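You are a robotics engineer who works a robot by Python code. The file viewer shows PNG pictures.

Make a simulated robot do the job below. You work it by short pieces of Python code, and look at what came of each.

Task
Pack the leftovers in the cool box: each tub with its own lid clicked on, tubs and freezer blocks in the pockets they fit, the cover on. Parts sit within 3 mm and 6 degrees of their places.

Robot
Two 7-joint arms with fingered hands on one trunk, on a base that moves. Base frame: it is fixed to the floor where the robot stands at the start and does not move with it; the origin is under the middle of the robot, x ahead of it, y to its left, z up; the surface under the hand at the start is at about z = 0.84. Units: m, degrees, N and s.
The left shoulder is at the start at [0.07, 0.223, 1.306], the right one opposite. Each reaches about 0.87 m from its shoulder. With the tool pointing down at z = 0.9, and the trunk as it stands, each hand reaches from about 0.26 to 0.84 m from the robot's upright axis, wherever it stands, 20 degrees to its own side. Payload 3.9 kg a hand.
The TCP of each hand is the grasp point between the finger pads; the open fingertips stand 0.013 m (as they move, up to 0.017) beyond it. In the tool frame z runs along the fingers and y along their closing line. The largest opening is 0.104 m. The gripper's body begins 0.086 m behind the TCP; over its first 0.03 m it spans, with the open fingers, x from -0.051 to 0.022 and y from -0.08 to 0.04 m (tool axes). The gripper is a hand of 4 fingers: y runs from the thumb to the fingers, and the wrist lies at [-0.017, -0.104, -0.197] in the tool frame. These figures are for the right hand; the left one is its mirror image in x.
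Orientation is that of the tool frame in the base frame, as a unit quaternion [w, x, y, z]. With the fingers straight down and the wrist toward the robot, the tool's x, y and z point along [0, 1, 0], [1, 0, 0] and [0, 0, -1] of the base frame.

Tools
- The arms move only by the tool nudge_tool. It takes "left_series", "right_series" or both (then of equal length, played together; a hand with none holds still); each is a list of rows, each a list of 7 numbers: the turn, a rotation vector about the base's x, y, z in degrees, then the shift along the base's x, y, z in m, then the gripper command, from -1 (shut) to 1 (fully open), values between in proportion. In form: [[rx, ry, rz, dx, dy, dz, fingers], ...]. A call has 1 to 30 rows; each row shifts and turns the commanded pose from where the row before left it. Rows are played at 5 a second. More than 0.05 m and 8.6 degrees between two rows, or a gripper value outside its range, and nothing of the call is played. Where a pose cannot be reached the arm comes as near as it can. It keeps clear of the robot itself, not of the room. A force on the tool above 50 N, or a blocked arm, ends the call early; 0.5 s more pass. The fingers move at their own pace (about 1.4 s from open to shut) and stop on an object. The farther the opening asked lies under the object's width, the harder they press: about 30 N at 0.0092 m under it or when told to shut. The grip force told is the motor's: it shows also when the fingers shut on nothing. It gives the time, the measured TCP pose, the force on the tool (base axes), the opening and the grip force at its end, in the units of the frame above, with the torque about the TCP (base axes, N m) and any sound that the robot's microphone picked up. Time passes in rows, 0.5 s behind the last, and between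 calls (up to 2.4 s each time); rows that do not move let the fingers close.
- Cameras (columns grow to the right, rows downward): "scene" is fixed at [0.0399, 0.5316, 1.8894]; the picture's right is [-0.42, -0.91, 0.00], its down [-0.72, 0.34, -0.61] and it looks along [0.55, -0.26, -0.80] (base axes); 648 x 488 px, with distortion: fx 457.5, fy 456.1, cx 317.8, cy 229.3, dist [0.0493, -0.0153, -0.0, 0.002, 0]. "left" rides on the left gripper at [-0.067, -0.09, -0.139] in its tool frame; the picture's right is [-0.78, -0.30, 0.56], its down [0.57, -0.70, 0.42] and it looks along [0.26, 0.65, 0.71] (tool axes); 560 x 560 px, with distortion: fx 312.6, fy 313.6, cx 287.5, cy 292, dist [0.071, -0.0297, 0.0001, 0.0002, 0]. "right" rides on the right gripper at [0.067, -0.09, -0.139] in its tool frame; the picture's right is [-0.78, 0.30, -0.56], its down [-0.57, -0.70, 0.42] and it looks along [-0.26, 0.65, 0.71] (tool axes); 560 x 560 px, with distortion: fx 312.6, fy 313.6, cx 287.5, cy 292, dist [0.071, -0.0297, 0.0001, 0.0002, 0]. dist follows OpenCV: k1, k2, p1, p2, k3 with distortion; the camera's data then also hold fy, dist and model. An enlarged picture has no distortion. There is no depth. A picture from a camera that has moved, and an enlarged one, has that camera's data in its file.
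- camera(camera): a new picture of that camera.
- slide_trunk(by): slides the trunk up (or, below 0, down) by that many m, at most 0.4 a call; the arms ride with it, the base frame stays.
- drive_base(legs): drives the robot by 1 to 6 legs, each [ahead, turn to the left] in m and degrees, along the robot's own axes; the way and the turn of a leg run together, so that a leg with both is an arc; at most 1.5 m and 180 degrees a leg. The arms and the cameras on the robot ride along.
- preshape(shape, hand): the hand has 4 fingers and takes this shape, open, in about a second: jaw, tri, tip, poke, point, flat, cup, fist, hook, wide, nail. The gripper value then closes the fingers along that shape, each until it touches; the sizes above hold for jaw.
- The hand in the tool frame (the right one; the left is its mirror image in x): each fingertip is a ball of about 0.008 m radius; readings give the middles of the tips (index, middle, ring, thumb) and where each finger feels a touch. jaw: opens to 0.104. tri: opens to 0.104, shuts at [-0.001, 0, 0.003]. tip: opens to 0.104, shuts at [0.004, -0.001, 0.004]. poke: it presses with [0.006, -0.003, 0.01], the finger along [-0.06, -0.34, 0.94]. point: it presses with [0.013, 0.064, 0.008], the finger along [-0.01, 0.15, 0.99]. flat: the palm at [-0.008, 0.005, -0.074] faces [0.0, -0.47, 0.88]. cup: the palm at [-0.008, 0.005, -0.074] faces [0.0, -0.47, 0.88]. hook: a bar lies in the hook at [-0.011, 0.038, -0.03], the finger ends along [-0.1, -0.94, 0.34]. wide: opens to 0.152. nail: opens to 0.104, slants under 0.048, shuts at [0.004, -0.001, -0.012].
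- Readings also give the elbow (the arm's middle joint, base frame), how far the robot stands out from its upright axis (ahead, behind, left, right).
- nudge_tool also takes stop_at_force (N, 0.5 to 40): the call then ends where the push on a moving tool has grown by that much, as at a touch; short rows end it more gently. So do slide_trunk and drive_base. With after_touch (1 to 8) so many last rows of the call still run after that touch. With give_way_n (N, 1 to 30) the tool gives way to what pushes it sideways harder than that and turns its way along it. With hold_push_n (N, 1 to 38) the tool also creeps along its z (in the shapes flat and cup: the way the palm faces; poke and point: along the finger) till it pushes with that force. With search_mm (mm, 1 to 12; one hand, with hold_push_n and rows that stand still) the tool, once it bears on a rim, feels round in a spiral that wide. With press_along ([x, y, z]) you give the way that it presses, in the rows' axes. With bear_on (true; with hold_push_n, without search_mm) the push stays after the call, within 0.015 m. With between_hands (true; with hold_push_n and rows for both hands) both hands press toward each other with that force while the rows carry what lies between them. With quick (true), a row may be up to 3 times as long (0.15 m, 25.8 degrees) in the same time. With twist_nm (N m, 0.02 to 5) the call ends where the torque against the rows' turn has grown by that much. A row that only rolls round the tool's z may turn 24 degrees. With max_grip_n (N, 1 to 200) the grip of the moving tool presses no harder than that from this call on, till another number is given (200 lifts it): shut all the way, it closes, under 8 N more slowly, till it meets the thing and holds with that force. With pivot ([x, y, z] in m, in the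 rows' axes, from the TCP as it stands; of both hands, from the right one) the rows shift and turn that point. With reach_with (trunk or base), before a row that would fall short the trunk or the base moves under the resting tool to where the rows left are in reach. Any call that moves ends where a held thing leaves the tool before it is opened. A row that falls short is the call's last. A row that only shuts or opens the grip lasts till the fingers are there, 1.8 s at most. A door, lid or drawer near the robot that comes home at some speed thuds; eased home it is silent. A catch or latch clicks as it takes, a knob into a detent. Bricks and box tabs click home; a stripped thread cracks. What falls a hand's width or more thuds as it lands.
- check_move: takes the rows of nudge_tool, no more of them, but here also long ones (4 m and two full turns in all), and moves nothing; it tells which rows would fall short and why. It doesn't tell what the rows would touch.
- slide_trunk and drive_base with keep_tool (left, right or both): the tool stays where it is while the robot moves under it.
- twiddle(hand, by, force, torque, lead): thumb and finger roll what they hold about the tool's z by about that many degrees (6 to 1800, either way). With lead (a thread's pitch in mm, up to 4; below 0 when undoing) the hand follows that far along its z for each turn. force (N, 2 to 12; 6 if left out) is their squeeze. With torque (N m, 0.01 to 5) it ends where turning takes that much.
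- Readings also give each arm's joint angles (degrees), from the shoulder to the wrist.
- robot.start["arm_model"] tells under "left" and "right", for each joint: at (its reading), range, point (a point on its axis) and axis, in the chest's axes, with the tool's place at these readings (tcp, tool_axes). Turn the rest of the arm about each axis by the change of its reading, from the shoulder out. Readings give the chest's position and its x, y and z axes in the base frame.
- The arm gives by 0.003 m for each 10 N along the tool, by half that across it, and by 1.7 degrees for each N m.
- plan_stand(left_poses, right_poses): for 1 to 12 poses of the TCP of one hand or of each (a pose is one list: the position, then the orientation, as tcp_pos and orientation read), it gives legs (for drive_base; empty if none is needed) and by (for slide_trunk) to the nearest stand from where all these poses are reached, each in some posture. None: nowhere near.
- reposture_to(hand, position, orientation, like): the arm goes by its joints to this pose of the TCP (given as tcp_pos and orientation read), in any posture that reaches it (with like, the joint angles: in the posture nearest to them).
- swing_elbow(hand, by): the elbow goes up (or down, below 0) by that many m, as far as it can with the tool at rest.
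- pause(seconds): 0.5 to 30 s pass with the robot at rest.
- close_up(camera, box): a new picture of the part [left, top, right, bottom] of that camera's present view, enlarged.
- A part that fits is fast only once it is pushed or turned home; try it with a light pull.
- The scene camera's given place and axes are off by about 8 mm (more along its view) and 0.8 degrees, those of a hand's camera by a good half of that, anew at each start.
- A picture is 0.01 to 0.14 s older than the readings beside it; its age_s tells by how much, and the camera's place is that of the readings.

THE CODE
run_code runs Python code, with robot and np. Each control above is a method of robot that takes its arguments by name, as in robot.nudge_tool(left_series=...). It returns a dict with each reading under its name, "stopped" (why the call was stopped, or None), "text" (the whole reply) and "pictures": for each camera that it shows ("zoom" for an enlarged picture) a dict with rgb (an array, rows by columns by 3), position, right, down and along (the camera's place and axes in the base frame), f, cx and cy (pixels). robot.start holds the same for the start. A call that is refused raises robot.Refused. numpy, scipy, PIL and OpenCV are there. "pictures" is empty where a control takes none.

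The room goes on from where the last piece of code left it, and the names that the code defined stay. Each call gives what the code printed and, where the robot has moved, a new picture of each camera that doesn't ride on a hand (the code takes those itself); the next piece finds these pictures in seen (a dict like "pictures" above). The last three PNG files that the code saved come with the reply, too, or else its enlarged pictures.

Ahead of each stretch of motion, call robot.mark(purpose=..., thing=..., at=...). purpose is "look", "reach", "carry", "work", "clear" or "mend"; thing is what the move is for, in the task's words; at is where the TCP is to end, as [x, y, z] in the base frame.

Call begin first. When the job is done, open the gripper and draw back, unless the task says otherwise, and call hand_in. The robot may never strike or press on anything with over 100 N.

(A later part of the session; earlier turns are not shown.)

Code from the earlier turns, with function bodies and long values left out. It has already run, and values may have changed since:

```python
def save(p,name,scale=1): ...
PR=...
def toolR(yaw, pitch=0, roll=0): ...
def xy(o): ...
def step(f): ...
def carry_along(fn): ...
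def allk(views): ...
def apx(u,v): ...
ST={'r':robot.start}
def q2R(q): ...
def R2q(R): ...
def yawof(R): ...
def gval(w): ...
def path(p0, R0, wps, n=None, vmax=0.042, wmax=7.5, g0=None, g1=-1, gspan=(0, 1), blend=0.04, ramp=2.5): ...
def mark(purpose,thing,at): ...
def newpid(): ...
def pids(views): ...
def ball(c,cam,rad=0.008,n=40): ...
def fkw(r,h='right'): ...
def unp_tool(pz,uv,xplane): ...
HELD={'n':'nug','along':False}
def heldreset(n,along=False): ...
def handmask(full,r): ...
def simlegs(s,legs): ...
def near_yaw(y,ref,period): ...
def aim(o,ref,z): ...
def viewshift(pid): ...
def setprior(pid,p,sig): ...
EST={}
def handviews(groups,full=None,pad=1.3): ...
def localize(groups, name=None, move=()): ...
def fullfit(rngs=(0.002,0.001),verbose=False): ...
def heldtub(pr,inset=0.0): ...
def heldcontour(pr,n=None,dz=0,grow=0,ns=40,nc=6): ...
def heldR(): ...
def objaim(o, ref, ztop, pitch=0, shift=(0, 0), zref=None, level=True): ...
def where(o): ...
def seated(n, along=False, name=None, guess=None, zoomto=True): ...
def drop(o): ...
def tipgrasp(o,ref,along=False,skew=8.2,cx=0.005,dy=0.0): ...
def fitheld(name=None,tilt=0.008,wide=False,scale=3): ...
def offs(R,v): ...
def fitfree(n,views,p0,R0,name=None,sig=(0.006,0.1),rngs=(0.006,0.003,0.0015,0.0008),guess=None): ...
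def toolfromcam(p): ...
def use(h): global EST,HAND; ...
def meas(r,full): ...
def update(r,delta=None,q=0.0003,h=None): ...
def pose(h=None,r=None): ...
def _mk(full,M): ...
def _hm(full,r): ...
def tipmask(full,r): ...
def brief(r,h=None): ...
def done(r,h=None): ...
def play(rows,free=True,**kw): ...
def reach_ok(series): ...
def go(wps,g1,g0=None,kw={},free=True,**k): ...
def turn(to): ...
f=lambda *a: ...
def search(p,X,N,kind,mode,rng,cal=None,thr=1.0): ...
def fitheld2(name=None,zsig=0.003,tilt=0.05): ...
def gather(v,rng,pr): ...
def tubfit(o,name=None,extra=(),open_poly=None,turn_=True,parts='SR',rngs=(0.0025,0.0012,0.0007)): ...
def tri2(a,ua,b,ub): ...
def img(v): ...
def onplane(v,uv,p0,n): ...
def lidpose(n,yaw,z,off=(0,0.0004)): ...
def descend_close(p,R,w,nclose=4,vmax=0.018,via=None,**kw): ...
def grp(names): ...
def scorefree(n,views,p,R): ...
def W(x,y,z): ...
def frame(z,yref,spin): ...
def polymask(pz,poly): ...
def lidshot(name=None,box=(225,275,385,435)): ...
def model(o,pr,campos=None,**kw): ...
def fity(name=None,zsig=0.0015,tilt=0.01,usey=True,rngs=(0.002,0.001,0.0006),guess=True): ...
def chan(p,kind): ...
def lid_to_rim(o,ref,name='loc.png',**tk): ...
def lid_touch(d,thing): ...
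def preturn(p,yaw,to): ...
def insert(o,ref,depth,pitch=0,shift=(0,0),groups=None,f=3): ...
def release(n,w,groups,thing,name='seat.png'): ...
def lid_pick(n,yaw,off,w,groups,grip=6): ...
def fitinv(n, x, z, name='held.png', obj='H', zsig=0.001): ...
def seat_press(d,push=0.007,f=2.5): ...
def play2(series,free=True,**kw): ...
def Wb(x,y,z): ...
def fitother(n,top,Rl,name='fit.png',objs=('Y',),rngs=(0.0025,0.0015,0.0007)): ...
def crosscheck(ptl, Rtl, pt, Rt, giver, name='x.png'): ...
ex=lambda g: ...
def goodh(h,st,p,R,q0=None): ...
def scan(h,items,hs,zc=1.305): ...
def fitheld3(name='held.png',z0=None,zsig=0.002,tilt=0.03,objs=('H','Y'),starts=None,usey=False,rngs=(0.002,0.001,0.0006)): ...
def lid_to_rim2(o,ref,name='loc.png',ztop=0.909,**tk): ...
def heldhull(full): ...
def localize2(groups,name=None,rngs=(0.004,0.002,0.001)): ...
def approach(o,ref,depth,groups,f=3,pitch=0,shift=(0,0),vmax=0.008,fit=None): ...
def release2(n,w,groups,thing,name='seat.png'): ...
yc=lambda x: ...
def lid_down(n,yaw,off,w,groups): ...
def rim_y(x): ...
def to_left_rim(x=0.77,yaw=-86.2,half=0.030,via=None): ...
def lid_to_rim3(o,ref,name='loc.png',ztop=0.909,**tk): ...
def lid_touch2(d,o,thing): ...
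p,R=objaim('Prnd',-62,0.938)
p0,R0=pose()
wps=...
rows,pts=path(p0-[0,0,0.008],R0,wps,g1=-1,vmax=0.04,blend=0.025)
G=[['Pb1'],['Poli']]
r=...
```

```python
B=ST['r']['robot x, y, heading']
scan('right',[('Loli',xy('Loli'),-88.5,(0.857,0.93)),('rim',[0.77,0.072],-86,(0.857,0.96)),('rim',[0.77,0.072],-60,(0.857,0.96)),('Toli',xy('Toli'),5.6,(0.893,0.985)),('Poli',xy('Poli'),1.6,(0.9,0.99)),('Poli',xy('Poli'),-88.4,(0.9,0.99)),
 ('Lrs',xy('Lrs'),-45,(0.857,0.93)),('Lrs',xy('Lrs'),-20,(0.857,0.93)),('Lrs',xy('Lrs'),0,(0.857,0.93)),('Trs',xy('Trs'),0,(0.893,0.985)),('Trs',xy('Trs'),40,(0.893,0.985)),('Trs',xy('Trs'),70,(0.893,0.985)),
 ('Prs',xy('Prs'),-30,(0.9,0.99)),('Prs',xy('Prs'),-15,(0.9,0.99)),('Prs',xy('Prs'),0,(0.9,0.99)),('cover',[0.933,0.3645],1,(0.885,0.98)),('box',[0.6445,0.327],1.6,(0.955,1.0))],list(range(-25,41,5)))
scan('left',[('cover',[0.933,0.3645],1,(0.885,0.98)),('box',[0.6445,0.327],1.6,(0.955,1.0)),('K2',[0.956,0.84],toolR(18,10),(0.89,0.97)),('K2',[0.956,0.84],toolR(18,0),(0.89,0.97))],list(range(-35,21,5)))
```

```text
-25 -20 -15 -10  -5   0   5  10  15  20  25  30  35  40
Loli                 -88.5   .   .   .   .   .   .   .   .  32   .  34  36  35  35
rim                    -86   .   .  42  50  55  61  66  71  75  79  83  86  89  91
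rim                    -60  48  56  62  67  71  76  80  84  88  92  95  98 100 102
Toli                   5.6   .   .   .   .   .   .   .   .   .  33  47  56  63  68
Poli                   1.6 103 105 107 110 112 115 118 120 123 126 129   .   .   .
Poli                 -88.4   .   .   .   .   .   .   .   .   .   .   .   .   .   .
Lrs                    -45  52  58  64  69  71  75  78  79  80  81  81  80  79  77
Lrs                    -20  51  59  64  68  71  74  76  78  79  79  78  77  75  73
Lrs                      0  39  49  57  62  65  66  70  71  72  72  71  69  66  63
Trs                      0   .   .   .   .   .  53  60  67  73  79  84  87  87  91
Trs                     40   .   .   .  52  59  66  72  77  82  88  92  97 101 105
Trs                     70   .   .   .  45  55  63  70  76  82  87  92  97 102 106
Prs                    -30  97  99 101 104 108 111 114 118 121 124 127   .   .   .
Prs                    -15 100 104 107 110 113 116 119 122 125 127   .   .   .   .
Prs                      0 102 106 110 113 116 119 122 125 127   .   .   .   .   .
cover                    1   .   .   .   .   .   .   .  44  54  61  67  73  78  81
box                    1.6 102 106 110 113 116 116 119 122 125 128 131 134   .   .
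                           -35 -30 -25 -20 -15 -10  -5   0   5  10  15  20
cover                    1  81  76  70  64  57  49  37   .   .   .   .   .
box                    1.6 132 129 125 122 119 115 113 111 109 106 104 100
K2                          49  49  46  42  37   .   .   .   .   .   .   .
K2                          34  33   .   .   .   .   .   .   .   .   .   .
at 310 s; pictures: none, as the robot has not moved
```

```python
g0=gval(0.062)
r=play([[0,0,0,0,0,0.006,g0],[0,0,0,0,0,0.022,g0],[0,0,0,0,0,0.026,gval(0.058)],[0,0,0,0,0,0.008,gval(0.055)]])
pl,Rl=lidpose('oli',PR['Loli.a']-90,0.8568,off=(0,0.003))
mark('reach','lid of the olive tub',pl)
r=turn(21); print(r['stands out'],r['left_elbow'])
p0,R0=pose()
wps=[(pl+[-0.015,0.015,0.07],Rl),(pl+[0,0,0.035],Rl)]
r=go(wps,gval(0.053),g0=gval(0.055),vmax=0.046,blend=0.03)
vs=localize2([['Loli'],['Lrs']],'loc.png'); save(EST['full'],'r.png',2)
```

```text
t 311.3 stop=None right [0.6432 0.2618 0.9646] F [-0.3, -0.5, 0.0] T [0.0, 0.01, -0.01] open 0.0532 grip 0.1 
  q [-29.2, 1.9, 2.0, 136.7, -35.7, -113.4, 89.7] elbow [0.3085, 0.1673, 1.0392] base [0.1648, 0.35, 50.5] chest z 1.3041
   reading minus reckoning mm [2.1 0.3 3.1]
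   est [0.6426 0.2628 0.9636] yaw -61.71 [ 0.0168 -0.0121 -0.9998] tips [[0.0102, 0.0347, 0.0045], [-0.0109, 0.0345, 0.0041], [-0.0301, -0.0065, -0.054], [0.0002, -0.0348, 0.0027]]
t 313.2 stop=None right [0.5415 0.0425 0.9647] F [-0.2, 0.1, -0.4] T [-0.03, 0.0, 0.03] open 0.0543 grip 0.0 
  q [-29.2, 1.8, 2.0, 136.6, -35.7, -113.3, 89.7] elbow [0.2041, 0.1202, 1.0376] base [0.164, 0.35, 21.2] chest z 1.3041
   est right [0.5409 0.0432 0.9653] yaw -90.83
   est left [0.385  0.7136 0.9461] yaw -0.96
[0.411, 0.235, 0.548, 0.487] [-0.0732, 0.7599, 1.2329]
t 316.2 stop=None right [ 0.8231 -0.2401  0.8895] F [-0.1, -0.9, 0.3] T [-0.02, 0.03, 0.0] open 0.0535 grip 0.0 
  q [20.9, 43.6, 21.3, 39.7, -7.0, -71.4, 80.0] elbow [0.5003, 0.03, 1.1302] base [0.164, 0.35, 21.2] chest z 1.3042
   reading minus reckoning mm [ 1.4 -0.6 -1.2]
   est [ 0.823  -0.238   0.8908] yaw -88.59 [-0.0032  0.0018 -1.    ] tips [[0.0093, 0.0342, 0.0035], [-0.0109, 0.0345, 0.0041], [-0.0301, -0.0065, -0.054], [0.0005, -0.0362, 0.0029]]
v76_ Loli:116/0.04 Lrs:70/0.12
localized [ 0.8225 -0.238   0.8905] shift mm [-0.46 -0.05 -0.24] rot [ 0.01  0.01 -0.04] sd [0.24 0.23 0.3 ]
at 316 s; pictures: scene, loc.png, r.png
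```

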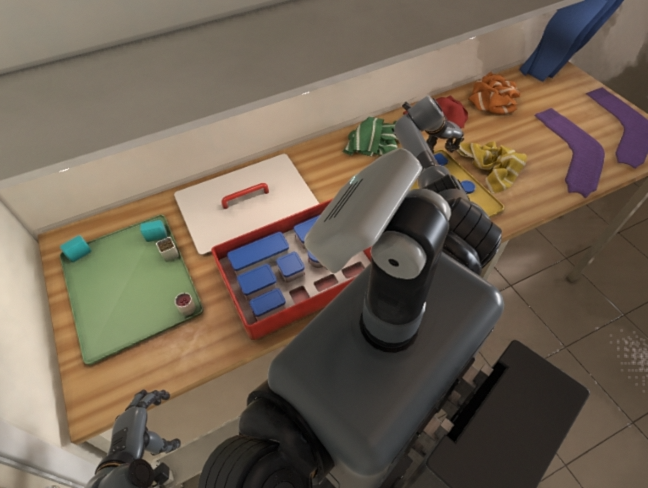

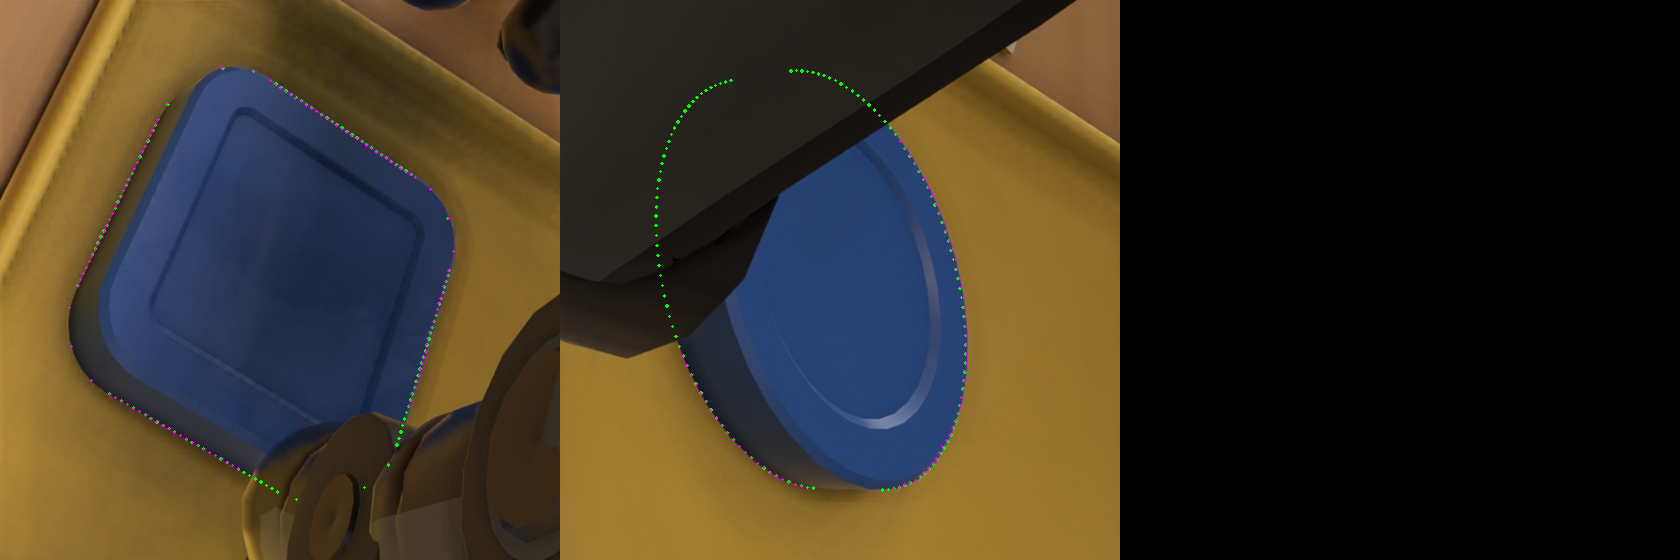

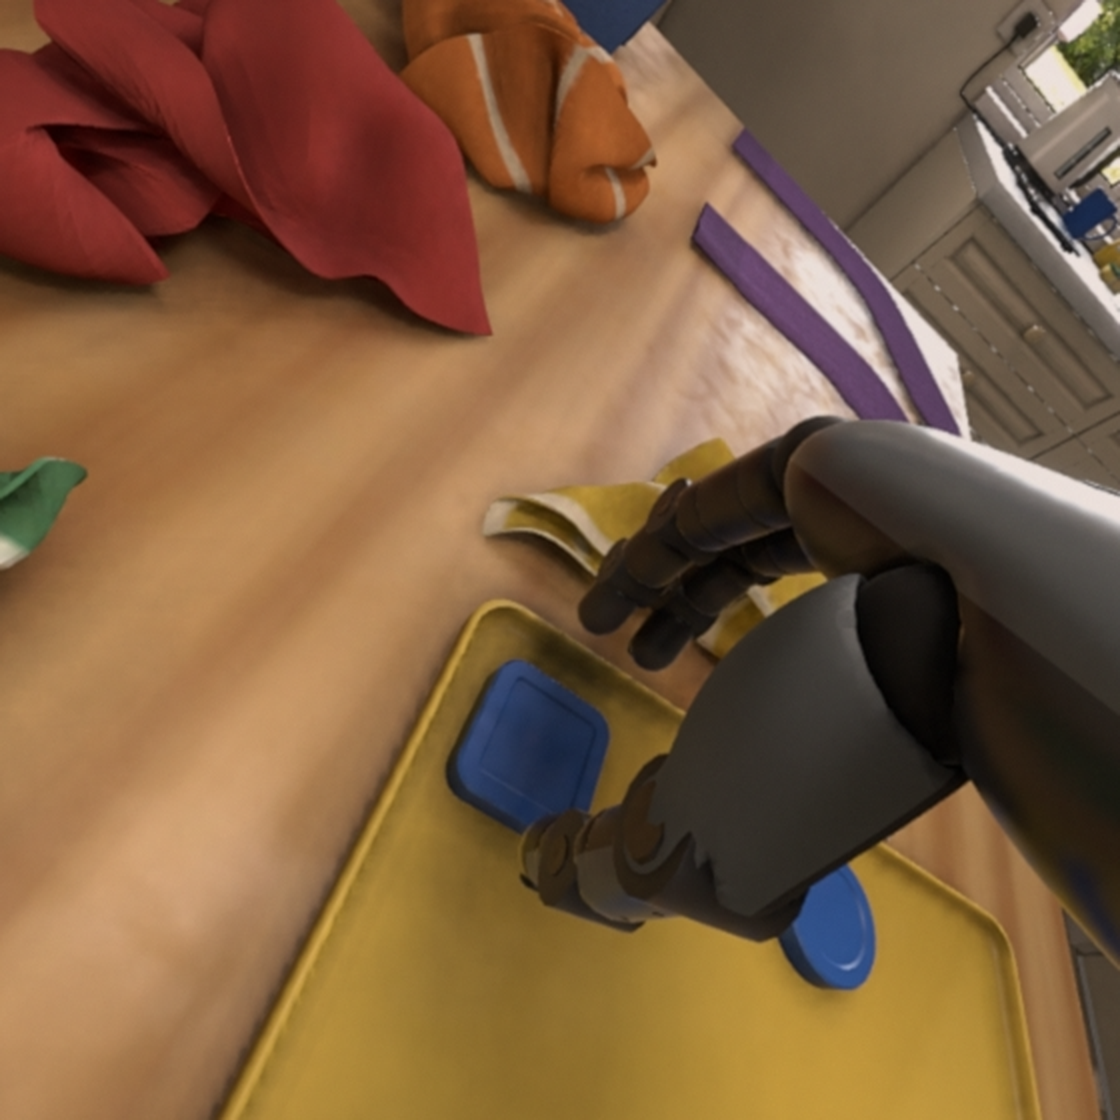

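```python
r=lid_down('oli',PR['Loli.a']-90,(-0.0005,0.0042),0.053,[['Loli'],['Lrs']])
vs=localize2([['Lrs']])
```

```text
t 317.3 stop=None right [ 0.8238 -0.2373  0.871 ] F [0.1, 0.0, -1.1] T [-0.02, 0.03, -0.01] open 0.0535 grip 0.1 
  q [21.9, 43.1, 19.8, 35.6, -7.4, -67.8, 82.1] elbow [0.5074, 0.0358, 1.1276] base [0.164, 0.35, 21.2] chest z 1.3042
   reading minus reckoning mm [ 1.1 -0.5  0.6]
   est [ 0.8226 -0.2364  0.8712] yaw -88.58 [ 0.0046 -0.0046 -1.    ] tips [[0.0093, 0.0342, 0.0035], [-0.0109, 0.0345, 0.0041], [-0.0301, -0.0065, -0.054], [0.0005, -0.0362, 0.0029]]
v77_ Loli:100/0.05 Lrs:90/0.11
localized [ 0.8236 -0.2365  0.8716] shift mm [ 1.02 -0.09  0.44] rot [ 0.01  0.01 -0.03] sd [0.23 0.23 0.3 ]
to go [-1.4  0.3 -0.6]
t 318.7 stop=None right [ 0.8208 -0.2355  0.8568] F [0.2, 0.0, 1.1] T [-0.02, 0.03, 0.01] open 0.0535 grip 0.0 
  q [22.4, 42.7, 19.0, 32.9, -7.7, -65.6, 83.3] elbow [0.5094, 0.0358, 1.1289] base [0.164, 0.35, 21.2] chest z 1.3042
   right_touch : [None, [-0.013, 0.0342, 0.0121], None, [0.0043, -0.0395, 0.0133]]
   reading minus reckoning mm [-1.5  1.8  1.6]
   est [ 0.8217 -0.2356  0.8575] yaw -88.61 [ 0.0055 -0.0046 -1.    ] tips [[0.0093, 0.0342, 0.0035], [-0.0109, 0.0345, 0.0041], [-0.0301, -0.0065, -0.054], [0.0005, -0.0362, 0.0029]]
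v78_ Lrs:95/0.11
localized [ 0.82   -0.2354  0.857 ] shift mm [-1.67  0.22 -0.49] rot [ 0.01  0.01 -0.  ] sd [0.49 0.58 0.85]
at 319 s; pictures: scene, z.png
```

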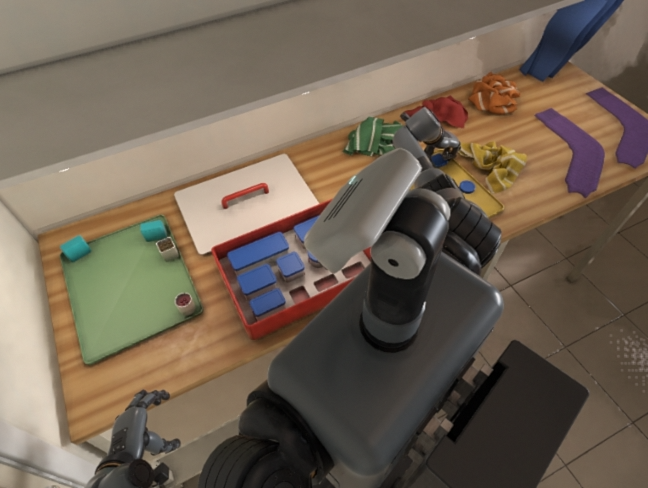

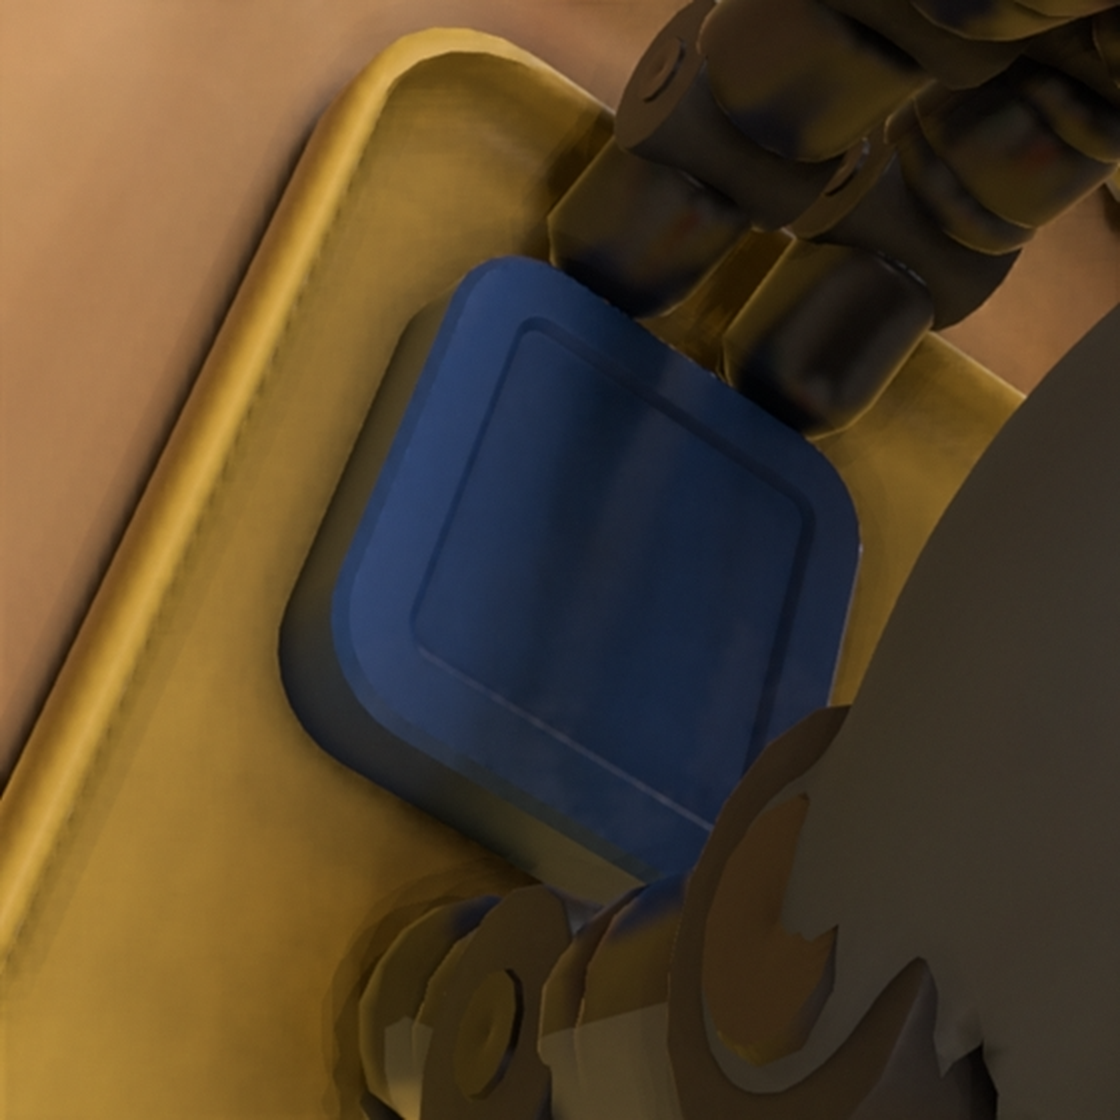

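```python
r=play([[0,0,0,0.0012,0,0,-1]]+[[0,0,0,0,0,0,-1]]*3,max_grip_n=6)
heldreset('oli'); HELD.update(tub=False,z=0.0025); PR['H.z']=0.0025
fity('held.png'); vs=localize2([['Lrs']])
```

```text
t 320.0 stop=None right [ 0.8224 -0.2368  0.8576] F [0.7, -0.3, 1.8] T [-0.04, 0.01, -0.01] open 0.0425 grip 5.6 
  q [23.0, 43.0, 18.7, 31.8, -7.6, -65.1, 83.3] elbow [0.5092, 0.0351, 1.1309] base [0.164, 0.35, 21.2] chest z 1.3042
   right_mean force : [0.14, 0.32, 0.5]
   right_touch : [[0.0086, 0.0207, 0.0042], [-0.0109, 0.0226, 0.0041], None, [-0.0002, -0.0258, 0.0033]]
   reading minus reckoning mm [ 0.8 -0.3  1.3]
   est [ 0.8215 -0.2355  0.8574] yaw -88.50 [ 0.0048 -0.004  -1.    ] tips [[0.009, 0.0292, 0.0047], [-0.0114, 0.0284, 0.0045], [-0.0301, -0.0071, -0.0583], [0.0003, -0.0307, 0.0032]]
right Y:81/0.01
tips middle y -0.95  H.x=0.22(0.19) H.y=-1.01(0.27) H.z=2.81(0.51) H.a=-0.58(0.51) H.rx=0.01(0.52) H.ry=-0.09(0.51)
v79_ Lrs:99/0.10
localized [ 0.821  -0.236   0.8568] shift mm [-0.47 -0.49 -0.61] rot [ 0.    0.01 -0.  ] sd [0.47 0.56 0.81]
at 320 s; pictures: scene, held.png
```

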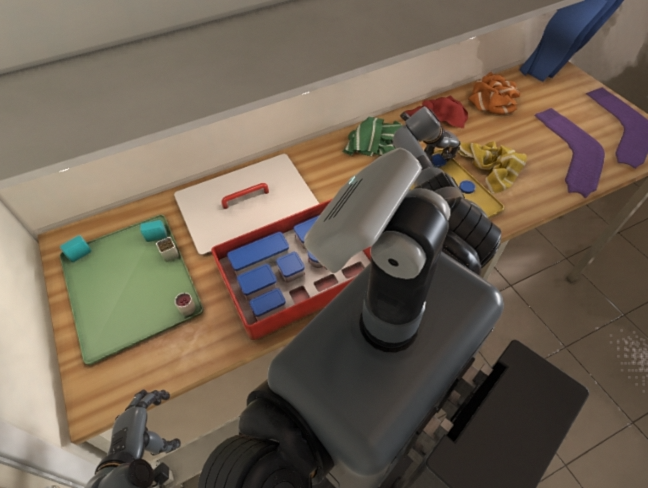

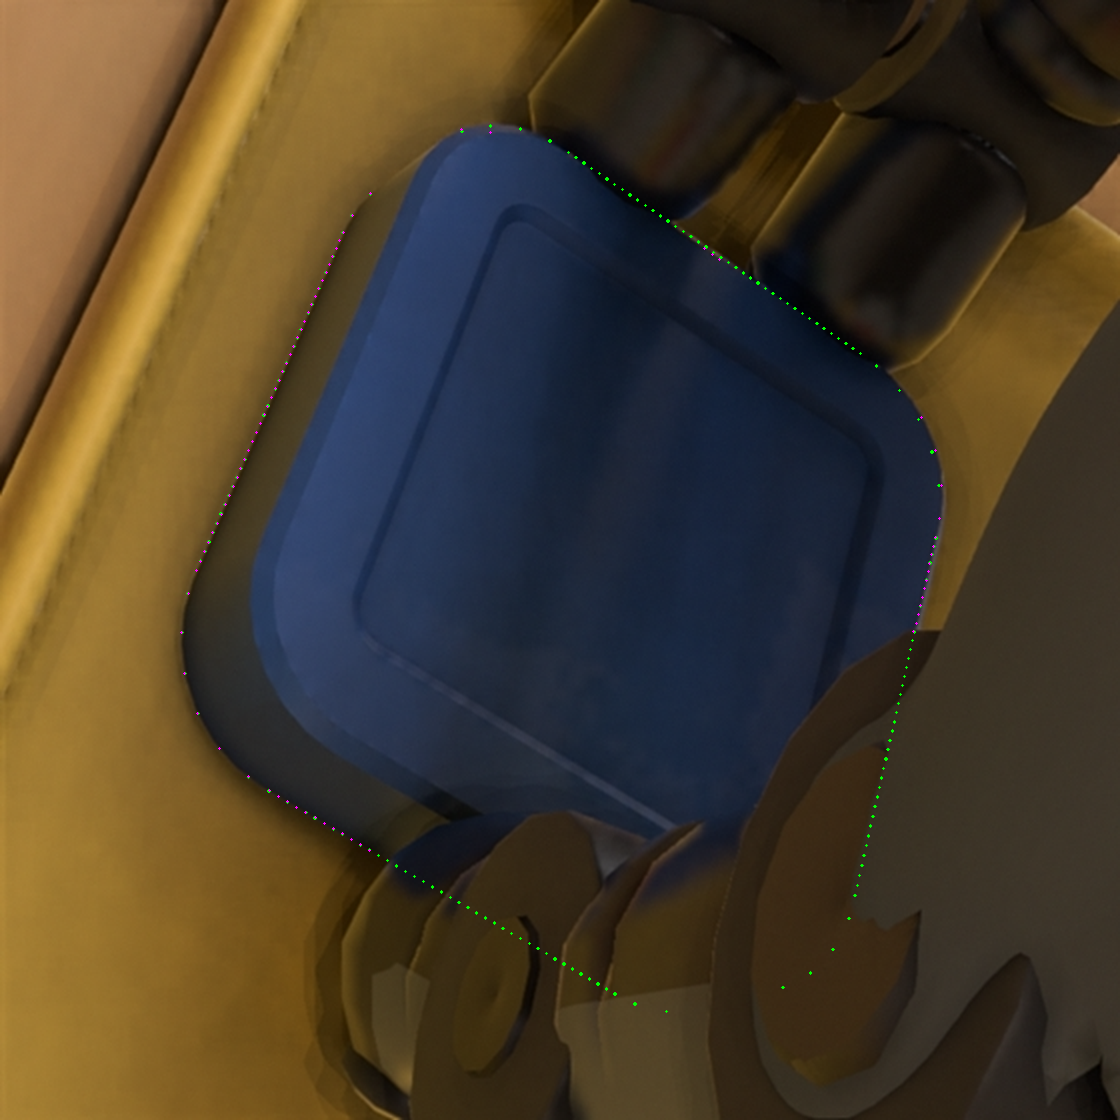

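```python
rows,pr_=to_left_rim(half=0.024,via=[-0.003,0.012,0])
mark('carry','lid of the olive tub',objaim('Toli',5.6,0.899,zref=PR['zt'],level=False)[0])
if reach_ok({'right':rows}):
    r=play(rows); fity('held.png'); print(pr_-EST['p'])
```

```text
9 [[-0.236, 0.8568], [-0.2255, 0.8596], [-0.1928, 0.8604], [-0.1491, 0.8606], [-0.1054, 0.8607], [-0.0617, 0.8609], [-0.018, 0.8622], [0.0261, 0.87], [0.0598, 0.8695], [0.0708, 0.8675]]
t 322.2 stop=None right [0.7707 0.0716 0.8675] F [-0.6, 0.1, -0.1] T [0.05, 0.03, -0.02] open 0.0419 grip 5.8 
  q [8.7, 12.0, 7.8, 84.3, -26.1, -100.5, 96.6] elbow [0.4086, 0.139, 1.0278] base [0.164, 0.35, 21.2] chest z 1.3046
   right_touch : [[0.009, 0.0214, 0.0047], [-0.0112, 0.0218, 0.0039], None, [0.0007, -0.0249, 0.0025]]
   reading minus reckoning mm [1.  1.9 0.9]
   est [0.7707 0.0723 0.8682] yaw -86.20 [-0.0027 -0.0018 -1.    ] tips [[0.009, 0.0292, 0.0047], [-0.0114, 0.0284, 0.0045], [-0.0297, -0.0051, -0.064], [0.0003, -0.0307, 0.0032]]
right Y:67/0.13
tips middle y -0.95  H.x=0.75(0.20) H.y=-1.87(0.31) H.z=3.04(0.52) H.a=2.01(0.59) H.rx=-0.25(0.53) H.ry=-0.38(0.52)
[-0.0008 -0.0015 -0.0007]
at 322 s; pictures: scene, held.png
```

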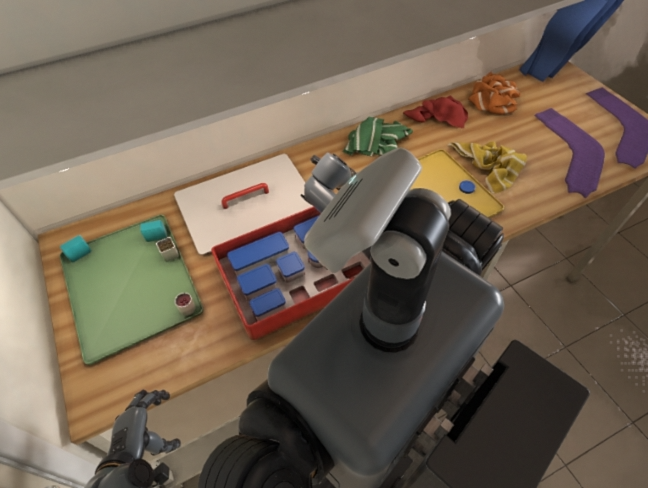

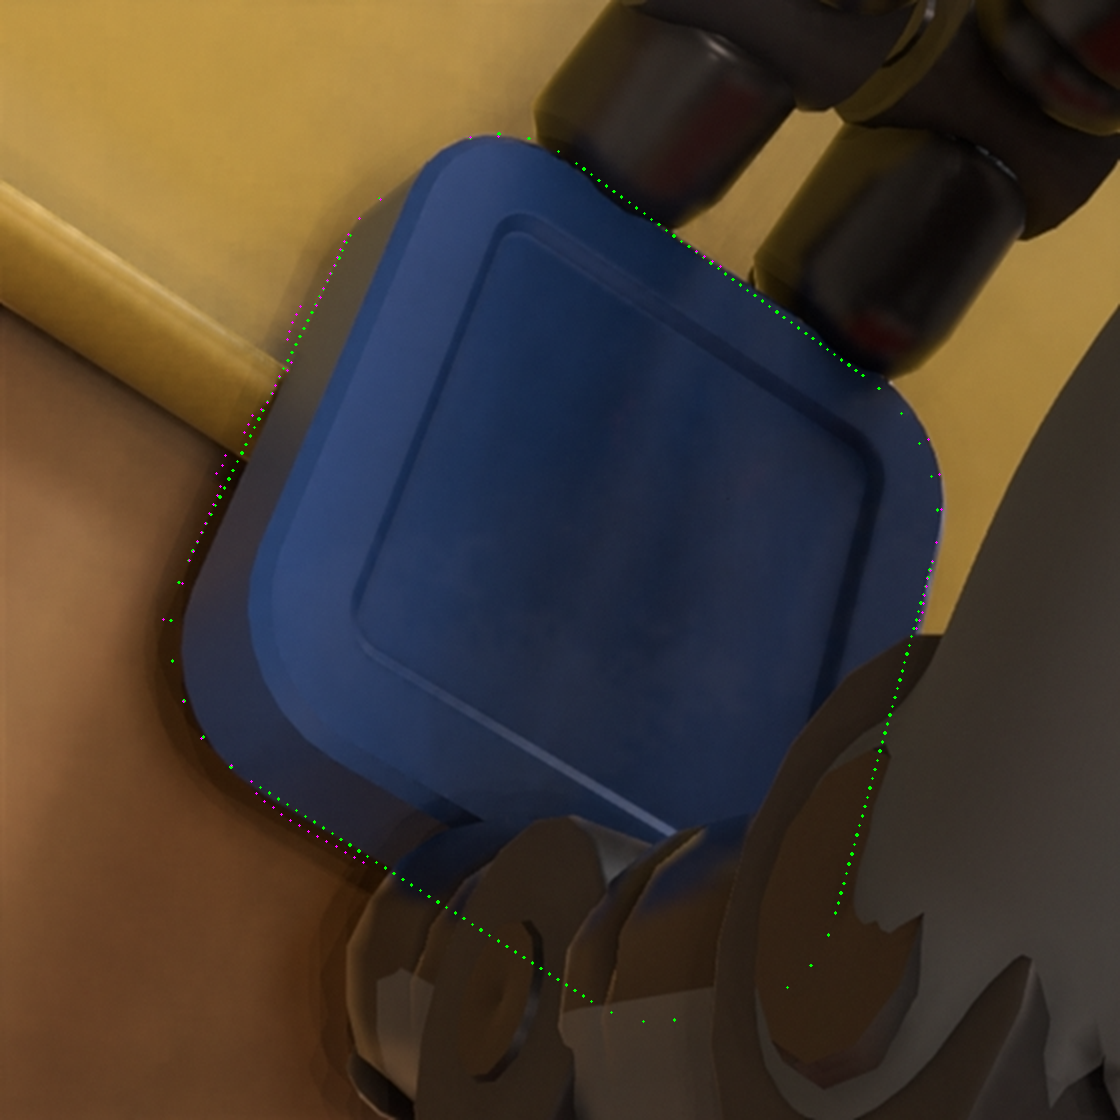

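```python
r=seat_press(np.array([-0.001,-0.002,0]),push=0.0048)
z0=EST['p'][2]-0.8619; print('expected depth',z0)
PR.update({'H.x':0.0003,'H.y':-0.001,'H.z':z0,'H.a':0,'H.rx':0,'H.ry':0}); HELD['z']=z0
v=fitheld3(zsig=0.0015,tilt=0.06,objs=('H',),rngs=(0.003,0.0015,0.0007))
```

```text
t 324.3 stop=None right [0.769  0.0683 0.8617] F [1.8, -0.8, 5.5] T [0.0, 0.01, 0.05] open 0.0419 grip 5.7 
  q [8.2, 11.9, 7.9, 83.9, -26.1, -99.6, 96.9] elbow [0.4019, 0.1395, 1.0307] base [0.164, 0.35, 21.2] chest z 1.3047
   right_touch : [[0.0093, 0.0215, 0.0044], [-0.0111, 0.0222, 0.0029], None, [-0.0004, -0.0245, 0.004]]
   a touch in row 4; it went on from row 7 : 
   est [0.7692 0.0705 0.8626] yaw -86.18 [ 0.001  -0.0004 -1.    ] tips [[0.009, 0.0292, 0.0047], [-0.0114, 0.0284, 0.0045], [-0.0297, -0.0051, -0.064], [0.0003, -0.0307, 0.0032]]
expected depth 0.0007397988107261666
held (matched 45 mm): H.x=0.79(0.54) H.y=-1.68(0.62) H.z=0.45(1.05) H.a=-0.24(1.06) H.rx=0.47(1.63) H.ry=-0.27(1.77)
at 324 s; pictures: scene, held.png
```

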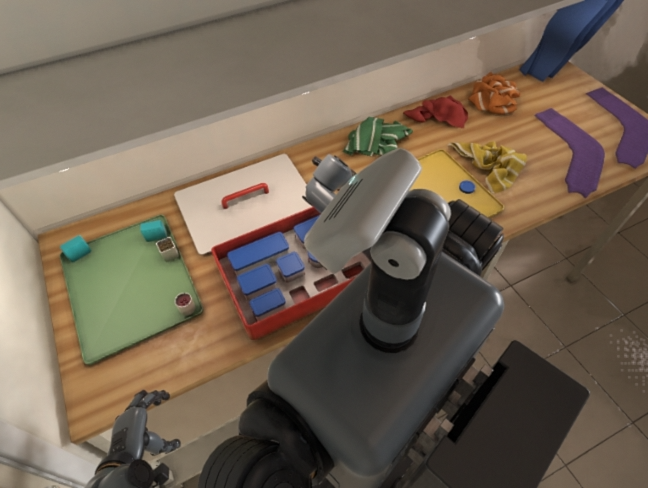

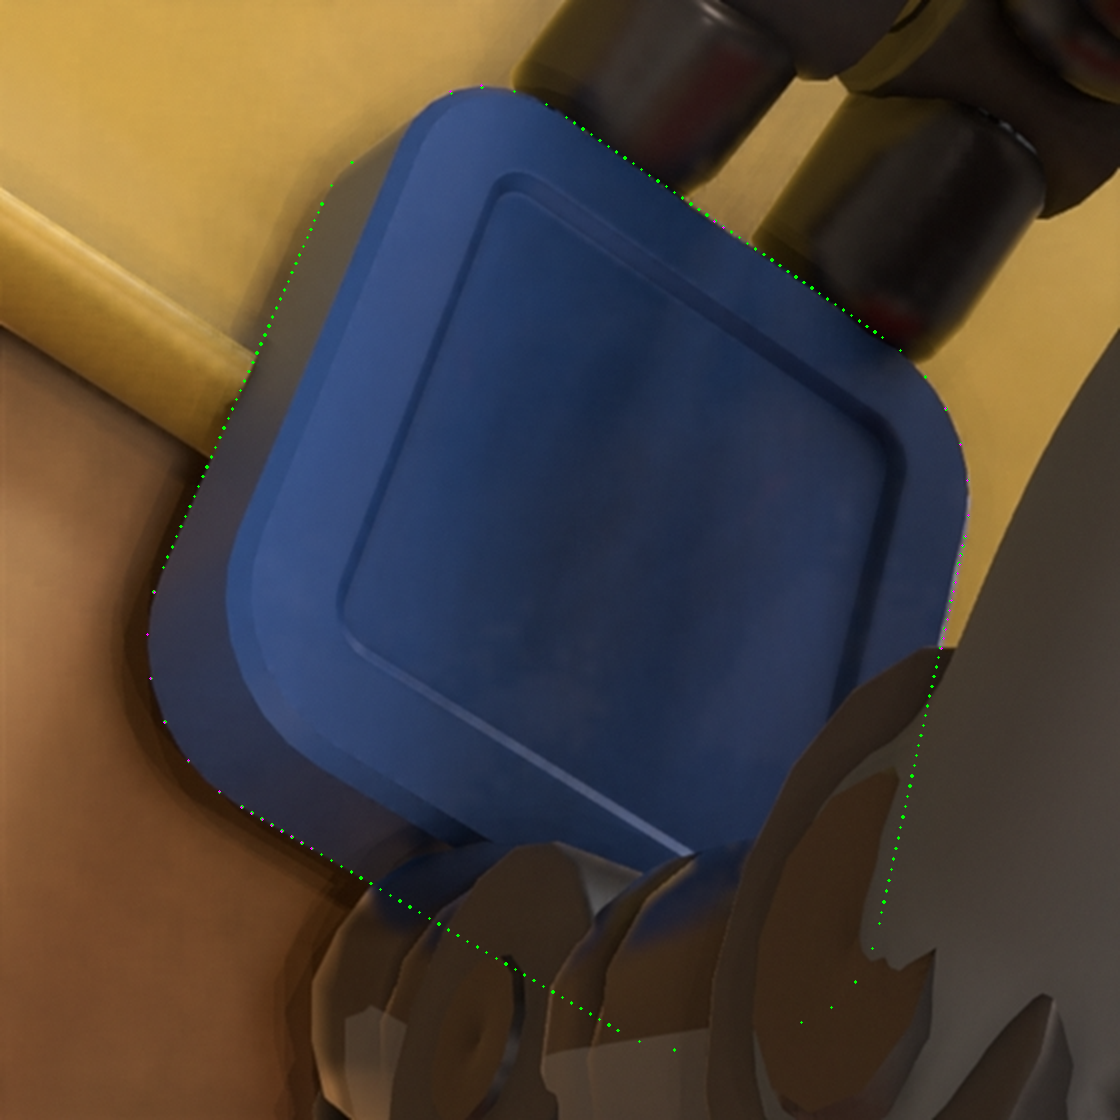

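```python
r=play([[0,0,0,0.0005,0,-0.0025,-1]],free=False)
PR.update({'H.z':-0.001,'H.y':-0.001}); HELD['z']=-0.001
v=fitheld3(zsig=0.0015,tilt=0.06,objs=('H',),rngs=(0.003,0.0015,0.0007))
```

```text
t 324.8 stop=None right [0.7694 0.07   0.8617] F [1.3, 0.1, 7.6] T [0.01, 0.02, 0.03] open 0.0419 grip 5.7 
  q [8.2, 11.9, 8.0, 83.6, -26.1, -99.3, 97.0] elbow [0.406, 0.1371, 1.032] base [0.164, 0.35, 21.2] chest z 1.3059
   right_touch : [[0.0085, 0.0218, 0.005], [-0.0103, 0.022, 0.0032], None, [0.0005, -0.0245, 0.0028]]
   est [0.77   0.0705 0.862 ] yaw -86.24 [ 0.0017 -0.0024 -1.    ] tips [[0.009, 0.0292, 0.0047], [-0.0113, 0.0276, 0.0031], [-0.0297, -0.0051, -0.064], [0.0003, -0.0307, 0.0032]]
held (matched 42 mm): H.x=0.88(0.54) H.y=-2.04(0.63) H.z=-0.95(1.07) H.a=-0.28(1.07) H.rx=0.30(1.83) H.ry=-0.13(1.88)
at 325 s; pictures: scene, held.png
```

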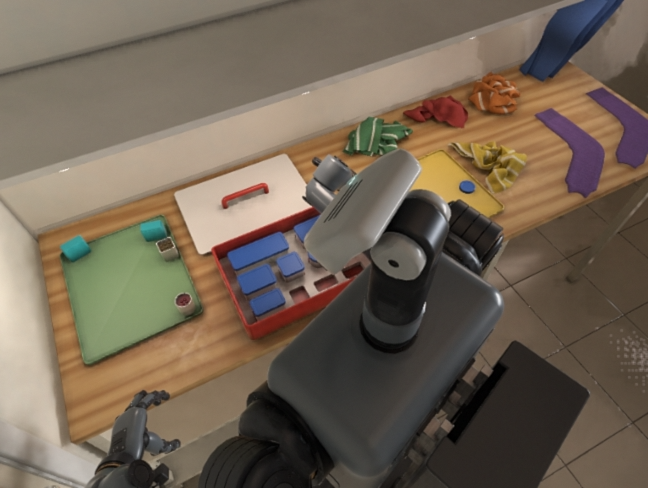

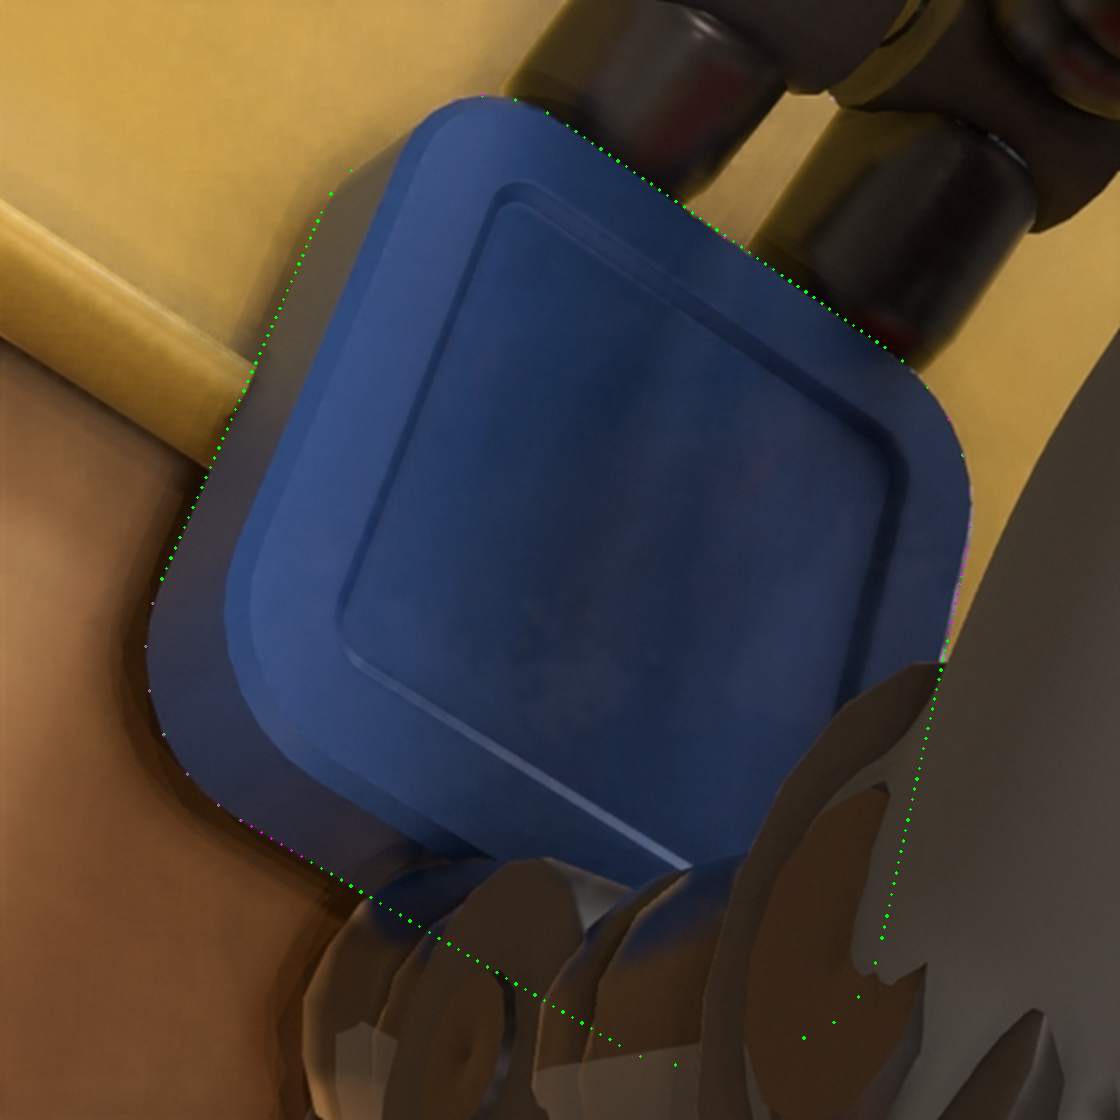

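```python
PR.update({'H.x':0.0003,'H.y':-0.0012,'H.z':0.0004,'H.a':0,'H.rx':0,'H.ry':0}); HELD['z']=0.0004
p,R=objaim('Toli',5.6,0.938,zref=PR['zt'],level=False); p0,R0=pose()
wps=[(p0+[0,0,0.035],R0),(p0+[0.03,0.005,0.09],toolR(-80)),(np.array([0.835,0.33,0.955]),toolR(-35)),(p+[-0.002,-0.03,0.015],toolR(3)),(p,R)]
rows,pts=path(p0-[0,0,0.003],R0,wps,g1=-1,vmax=0.046,blend=0.03); print(len(rows),pts[:7].round(3))
if reach_ok({'right':rows}):
    r=play(rows,free=False,max_grip_n=10)
    v=fitheld3(zsig=0.001,tilt=0.04,objs=('H',))
    vs=tubfit('Toli','loc.png',parts='SRU',rngs=(0.005,0.0025,0.0012,0.0007)); save(EST['full'],'r.png',2)
```

```text
18 [[0.77  0.07  0.859]
 [0.77  0.07  0.868]
 [0.771 0.071 0.893]
 [0.788 0.073 0.93 ]
 [0.802 0.092 0.952]
 [0.808 0.132 0.953]
 [0.813 0.172 0.953]]
t 328.9 stop=None right [0.8467 0.6147 0.9372] F [-0.6, 0.2, -1.1] T [0.03, 0.0, 0.01] open 0.0405 grip 9.7 
  q [57.2, 3.0, -48.3, 44.7, 11.2, -66.7, 68.2] elbow [0.5361, 0.3132, 1.1622] base [0.164, 0.35, 21.2] chest z 1.3052
   right_touch : [[0.0091, 0.0223, 0.0031], [-0.0106, 0.0224, 0.0044], None, [-0.0009, -0.0237, 0.0032]]
   est [0.8474 0.6162 0.9379] yaw 5.69 [-0.0023 -0.0028 -1.    ] tips [[0.009, 0.0292, 0.0047], [-0.0111, 0.0284, 0.0037], [-0.0299, -0.004, -0.0639], [-0.0012, -0.0306, 0.0032]]
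held (matched 73 mm): H.x=0.60(0.28) H.y=-1.15(0.47) H.z=1.39(0.79) H.a=-0.39(0.57) H.rx=0.86(0.87) H.ry=5.74(0.88)
v80_ Roli:62/0.03 Uoli:71/0.03
localized [0.8475 0.6163 0.9379] shift mm [ 0.14  0.1  -0.07] rot [ 0. -0.  0.] sd [0.34 0.41 1.08] turn -0.01
at 329 s; pictures: scene, held.png, loc.png, r.png
```

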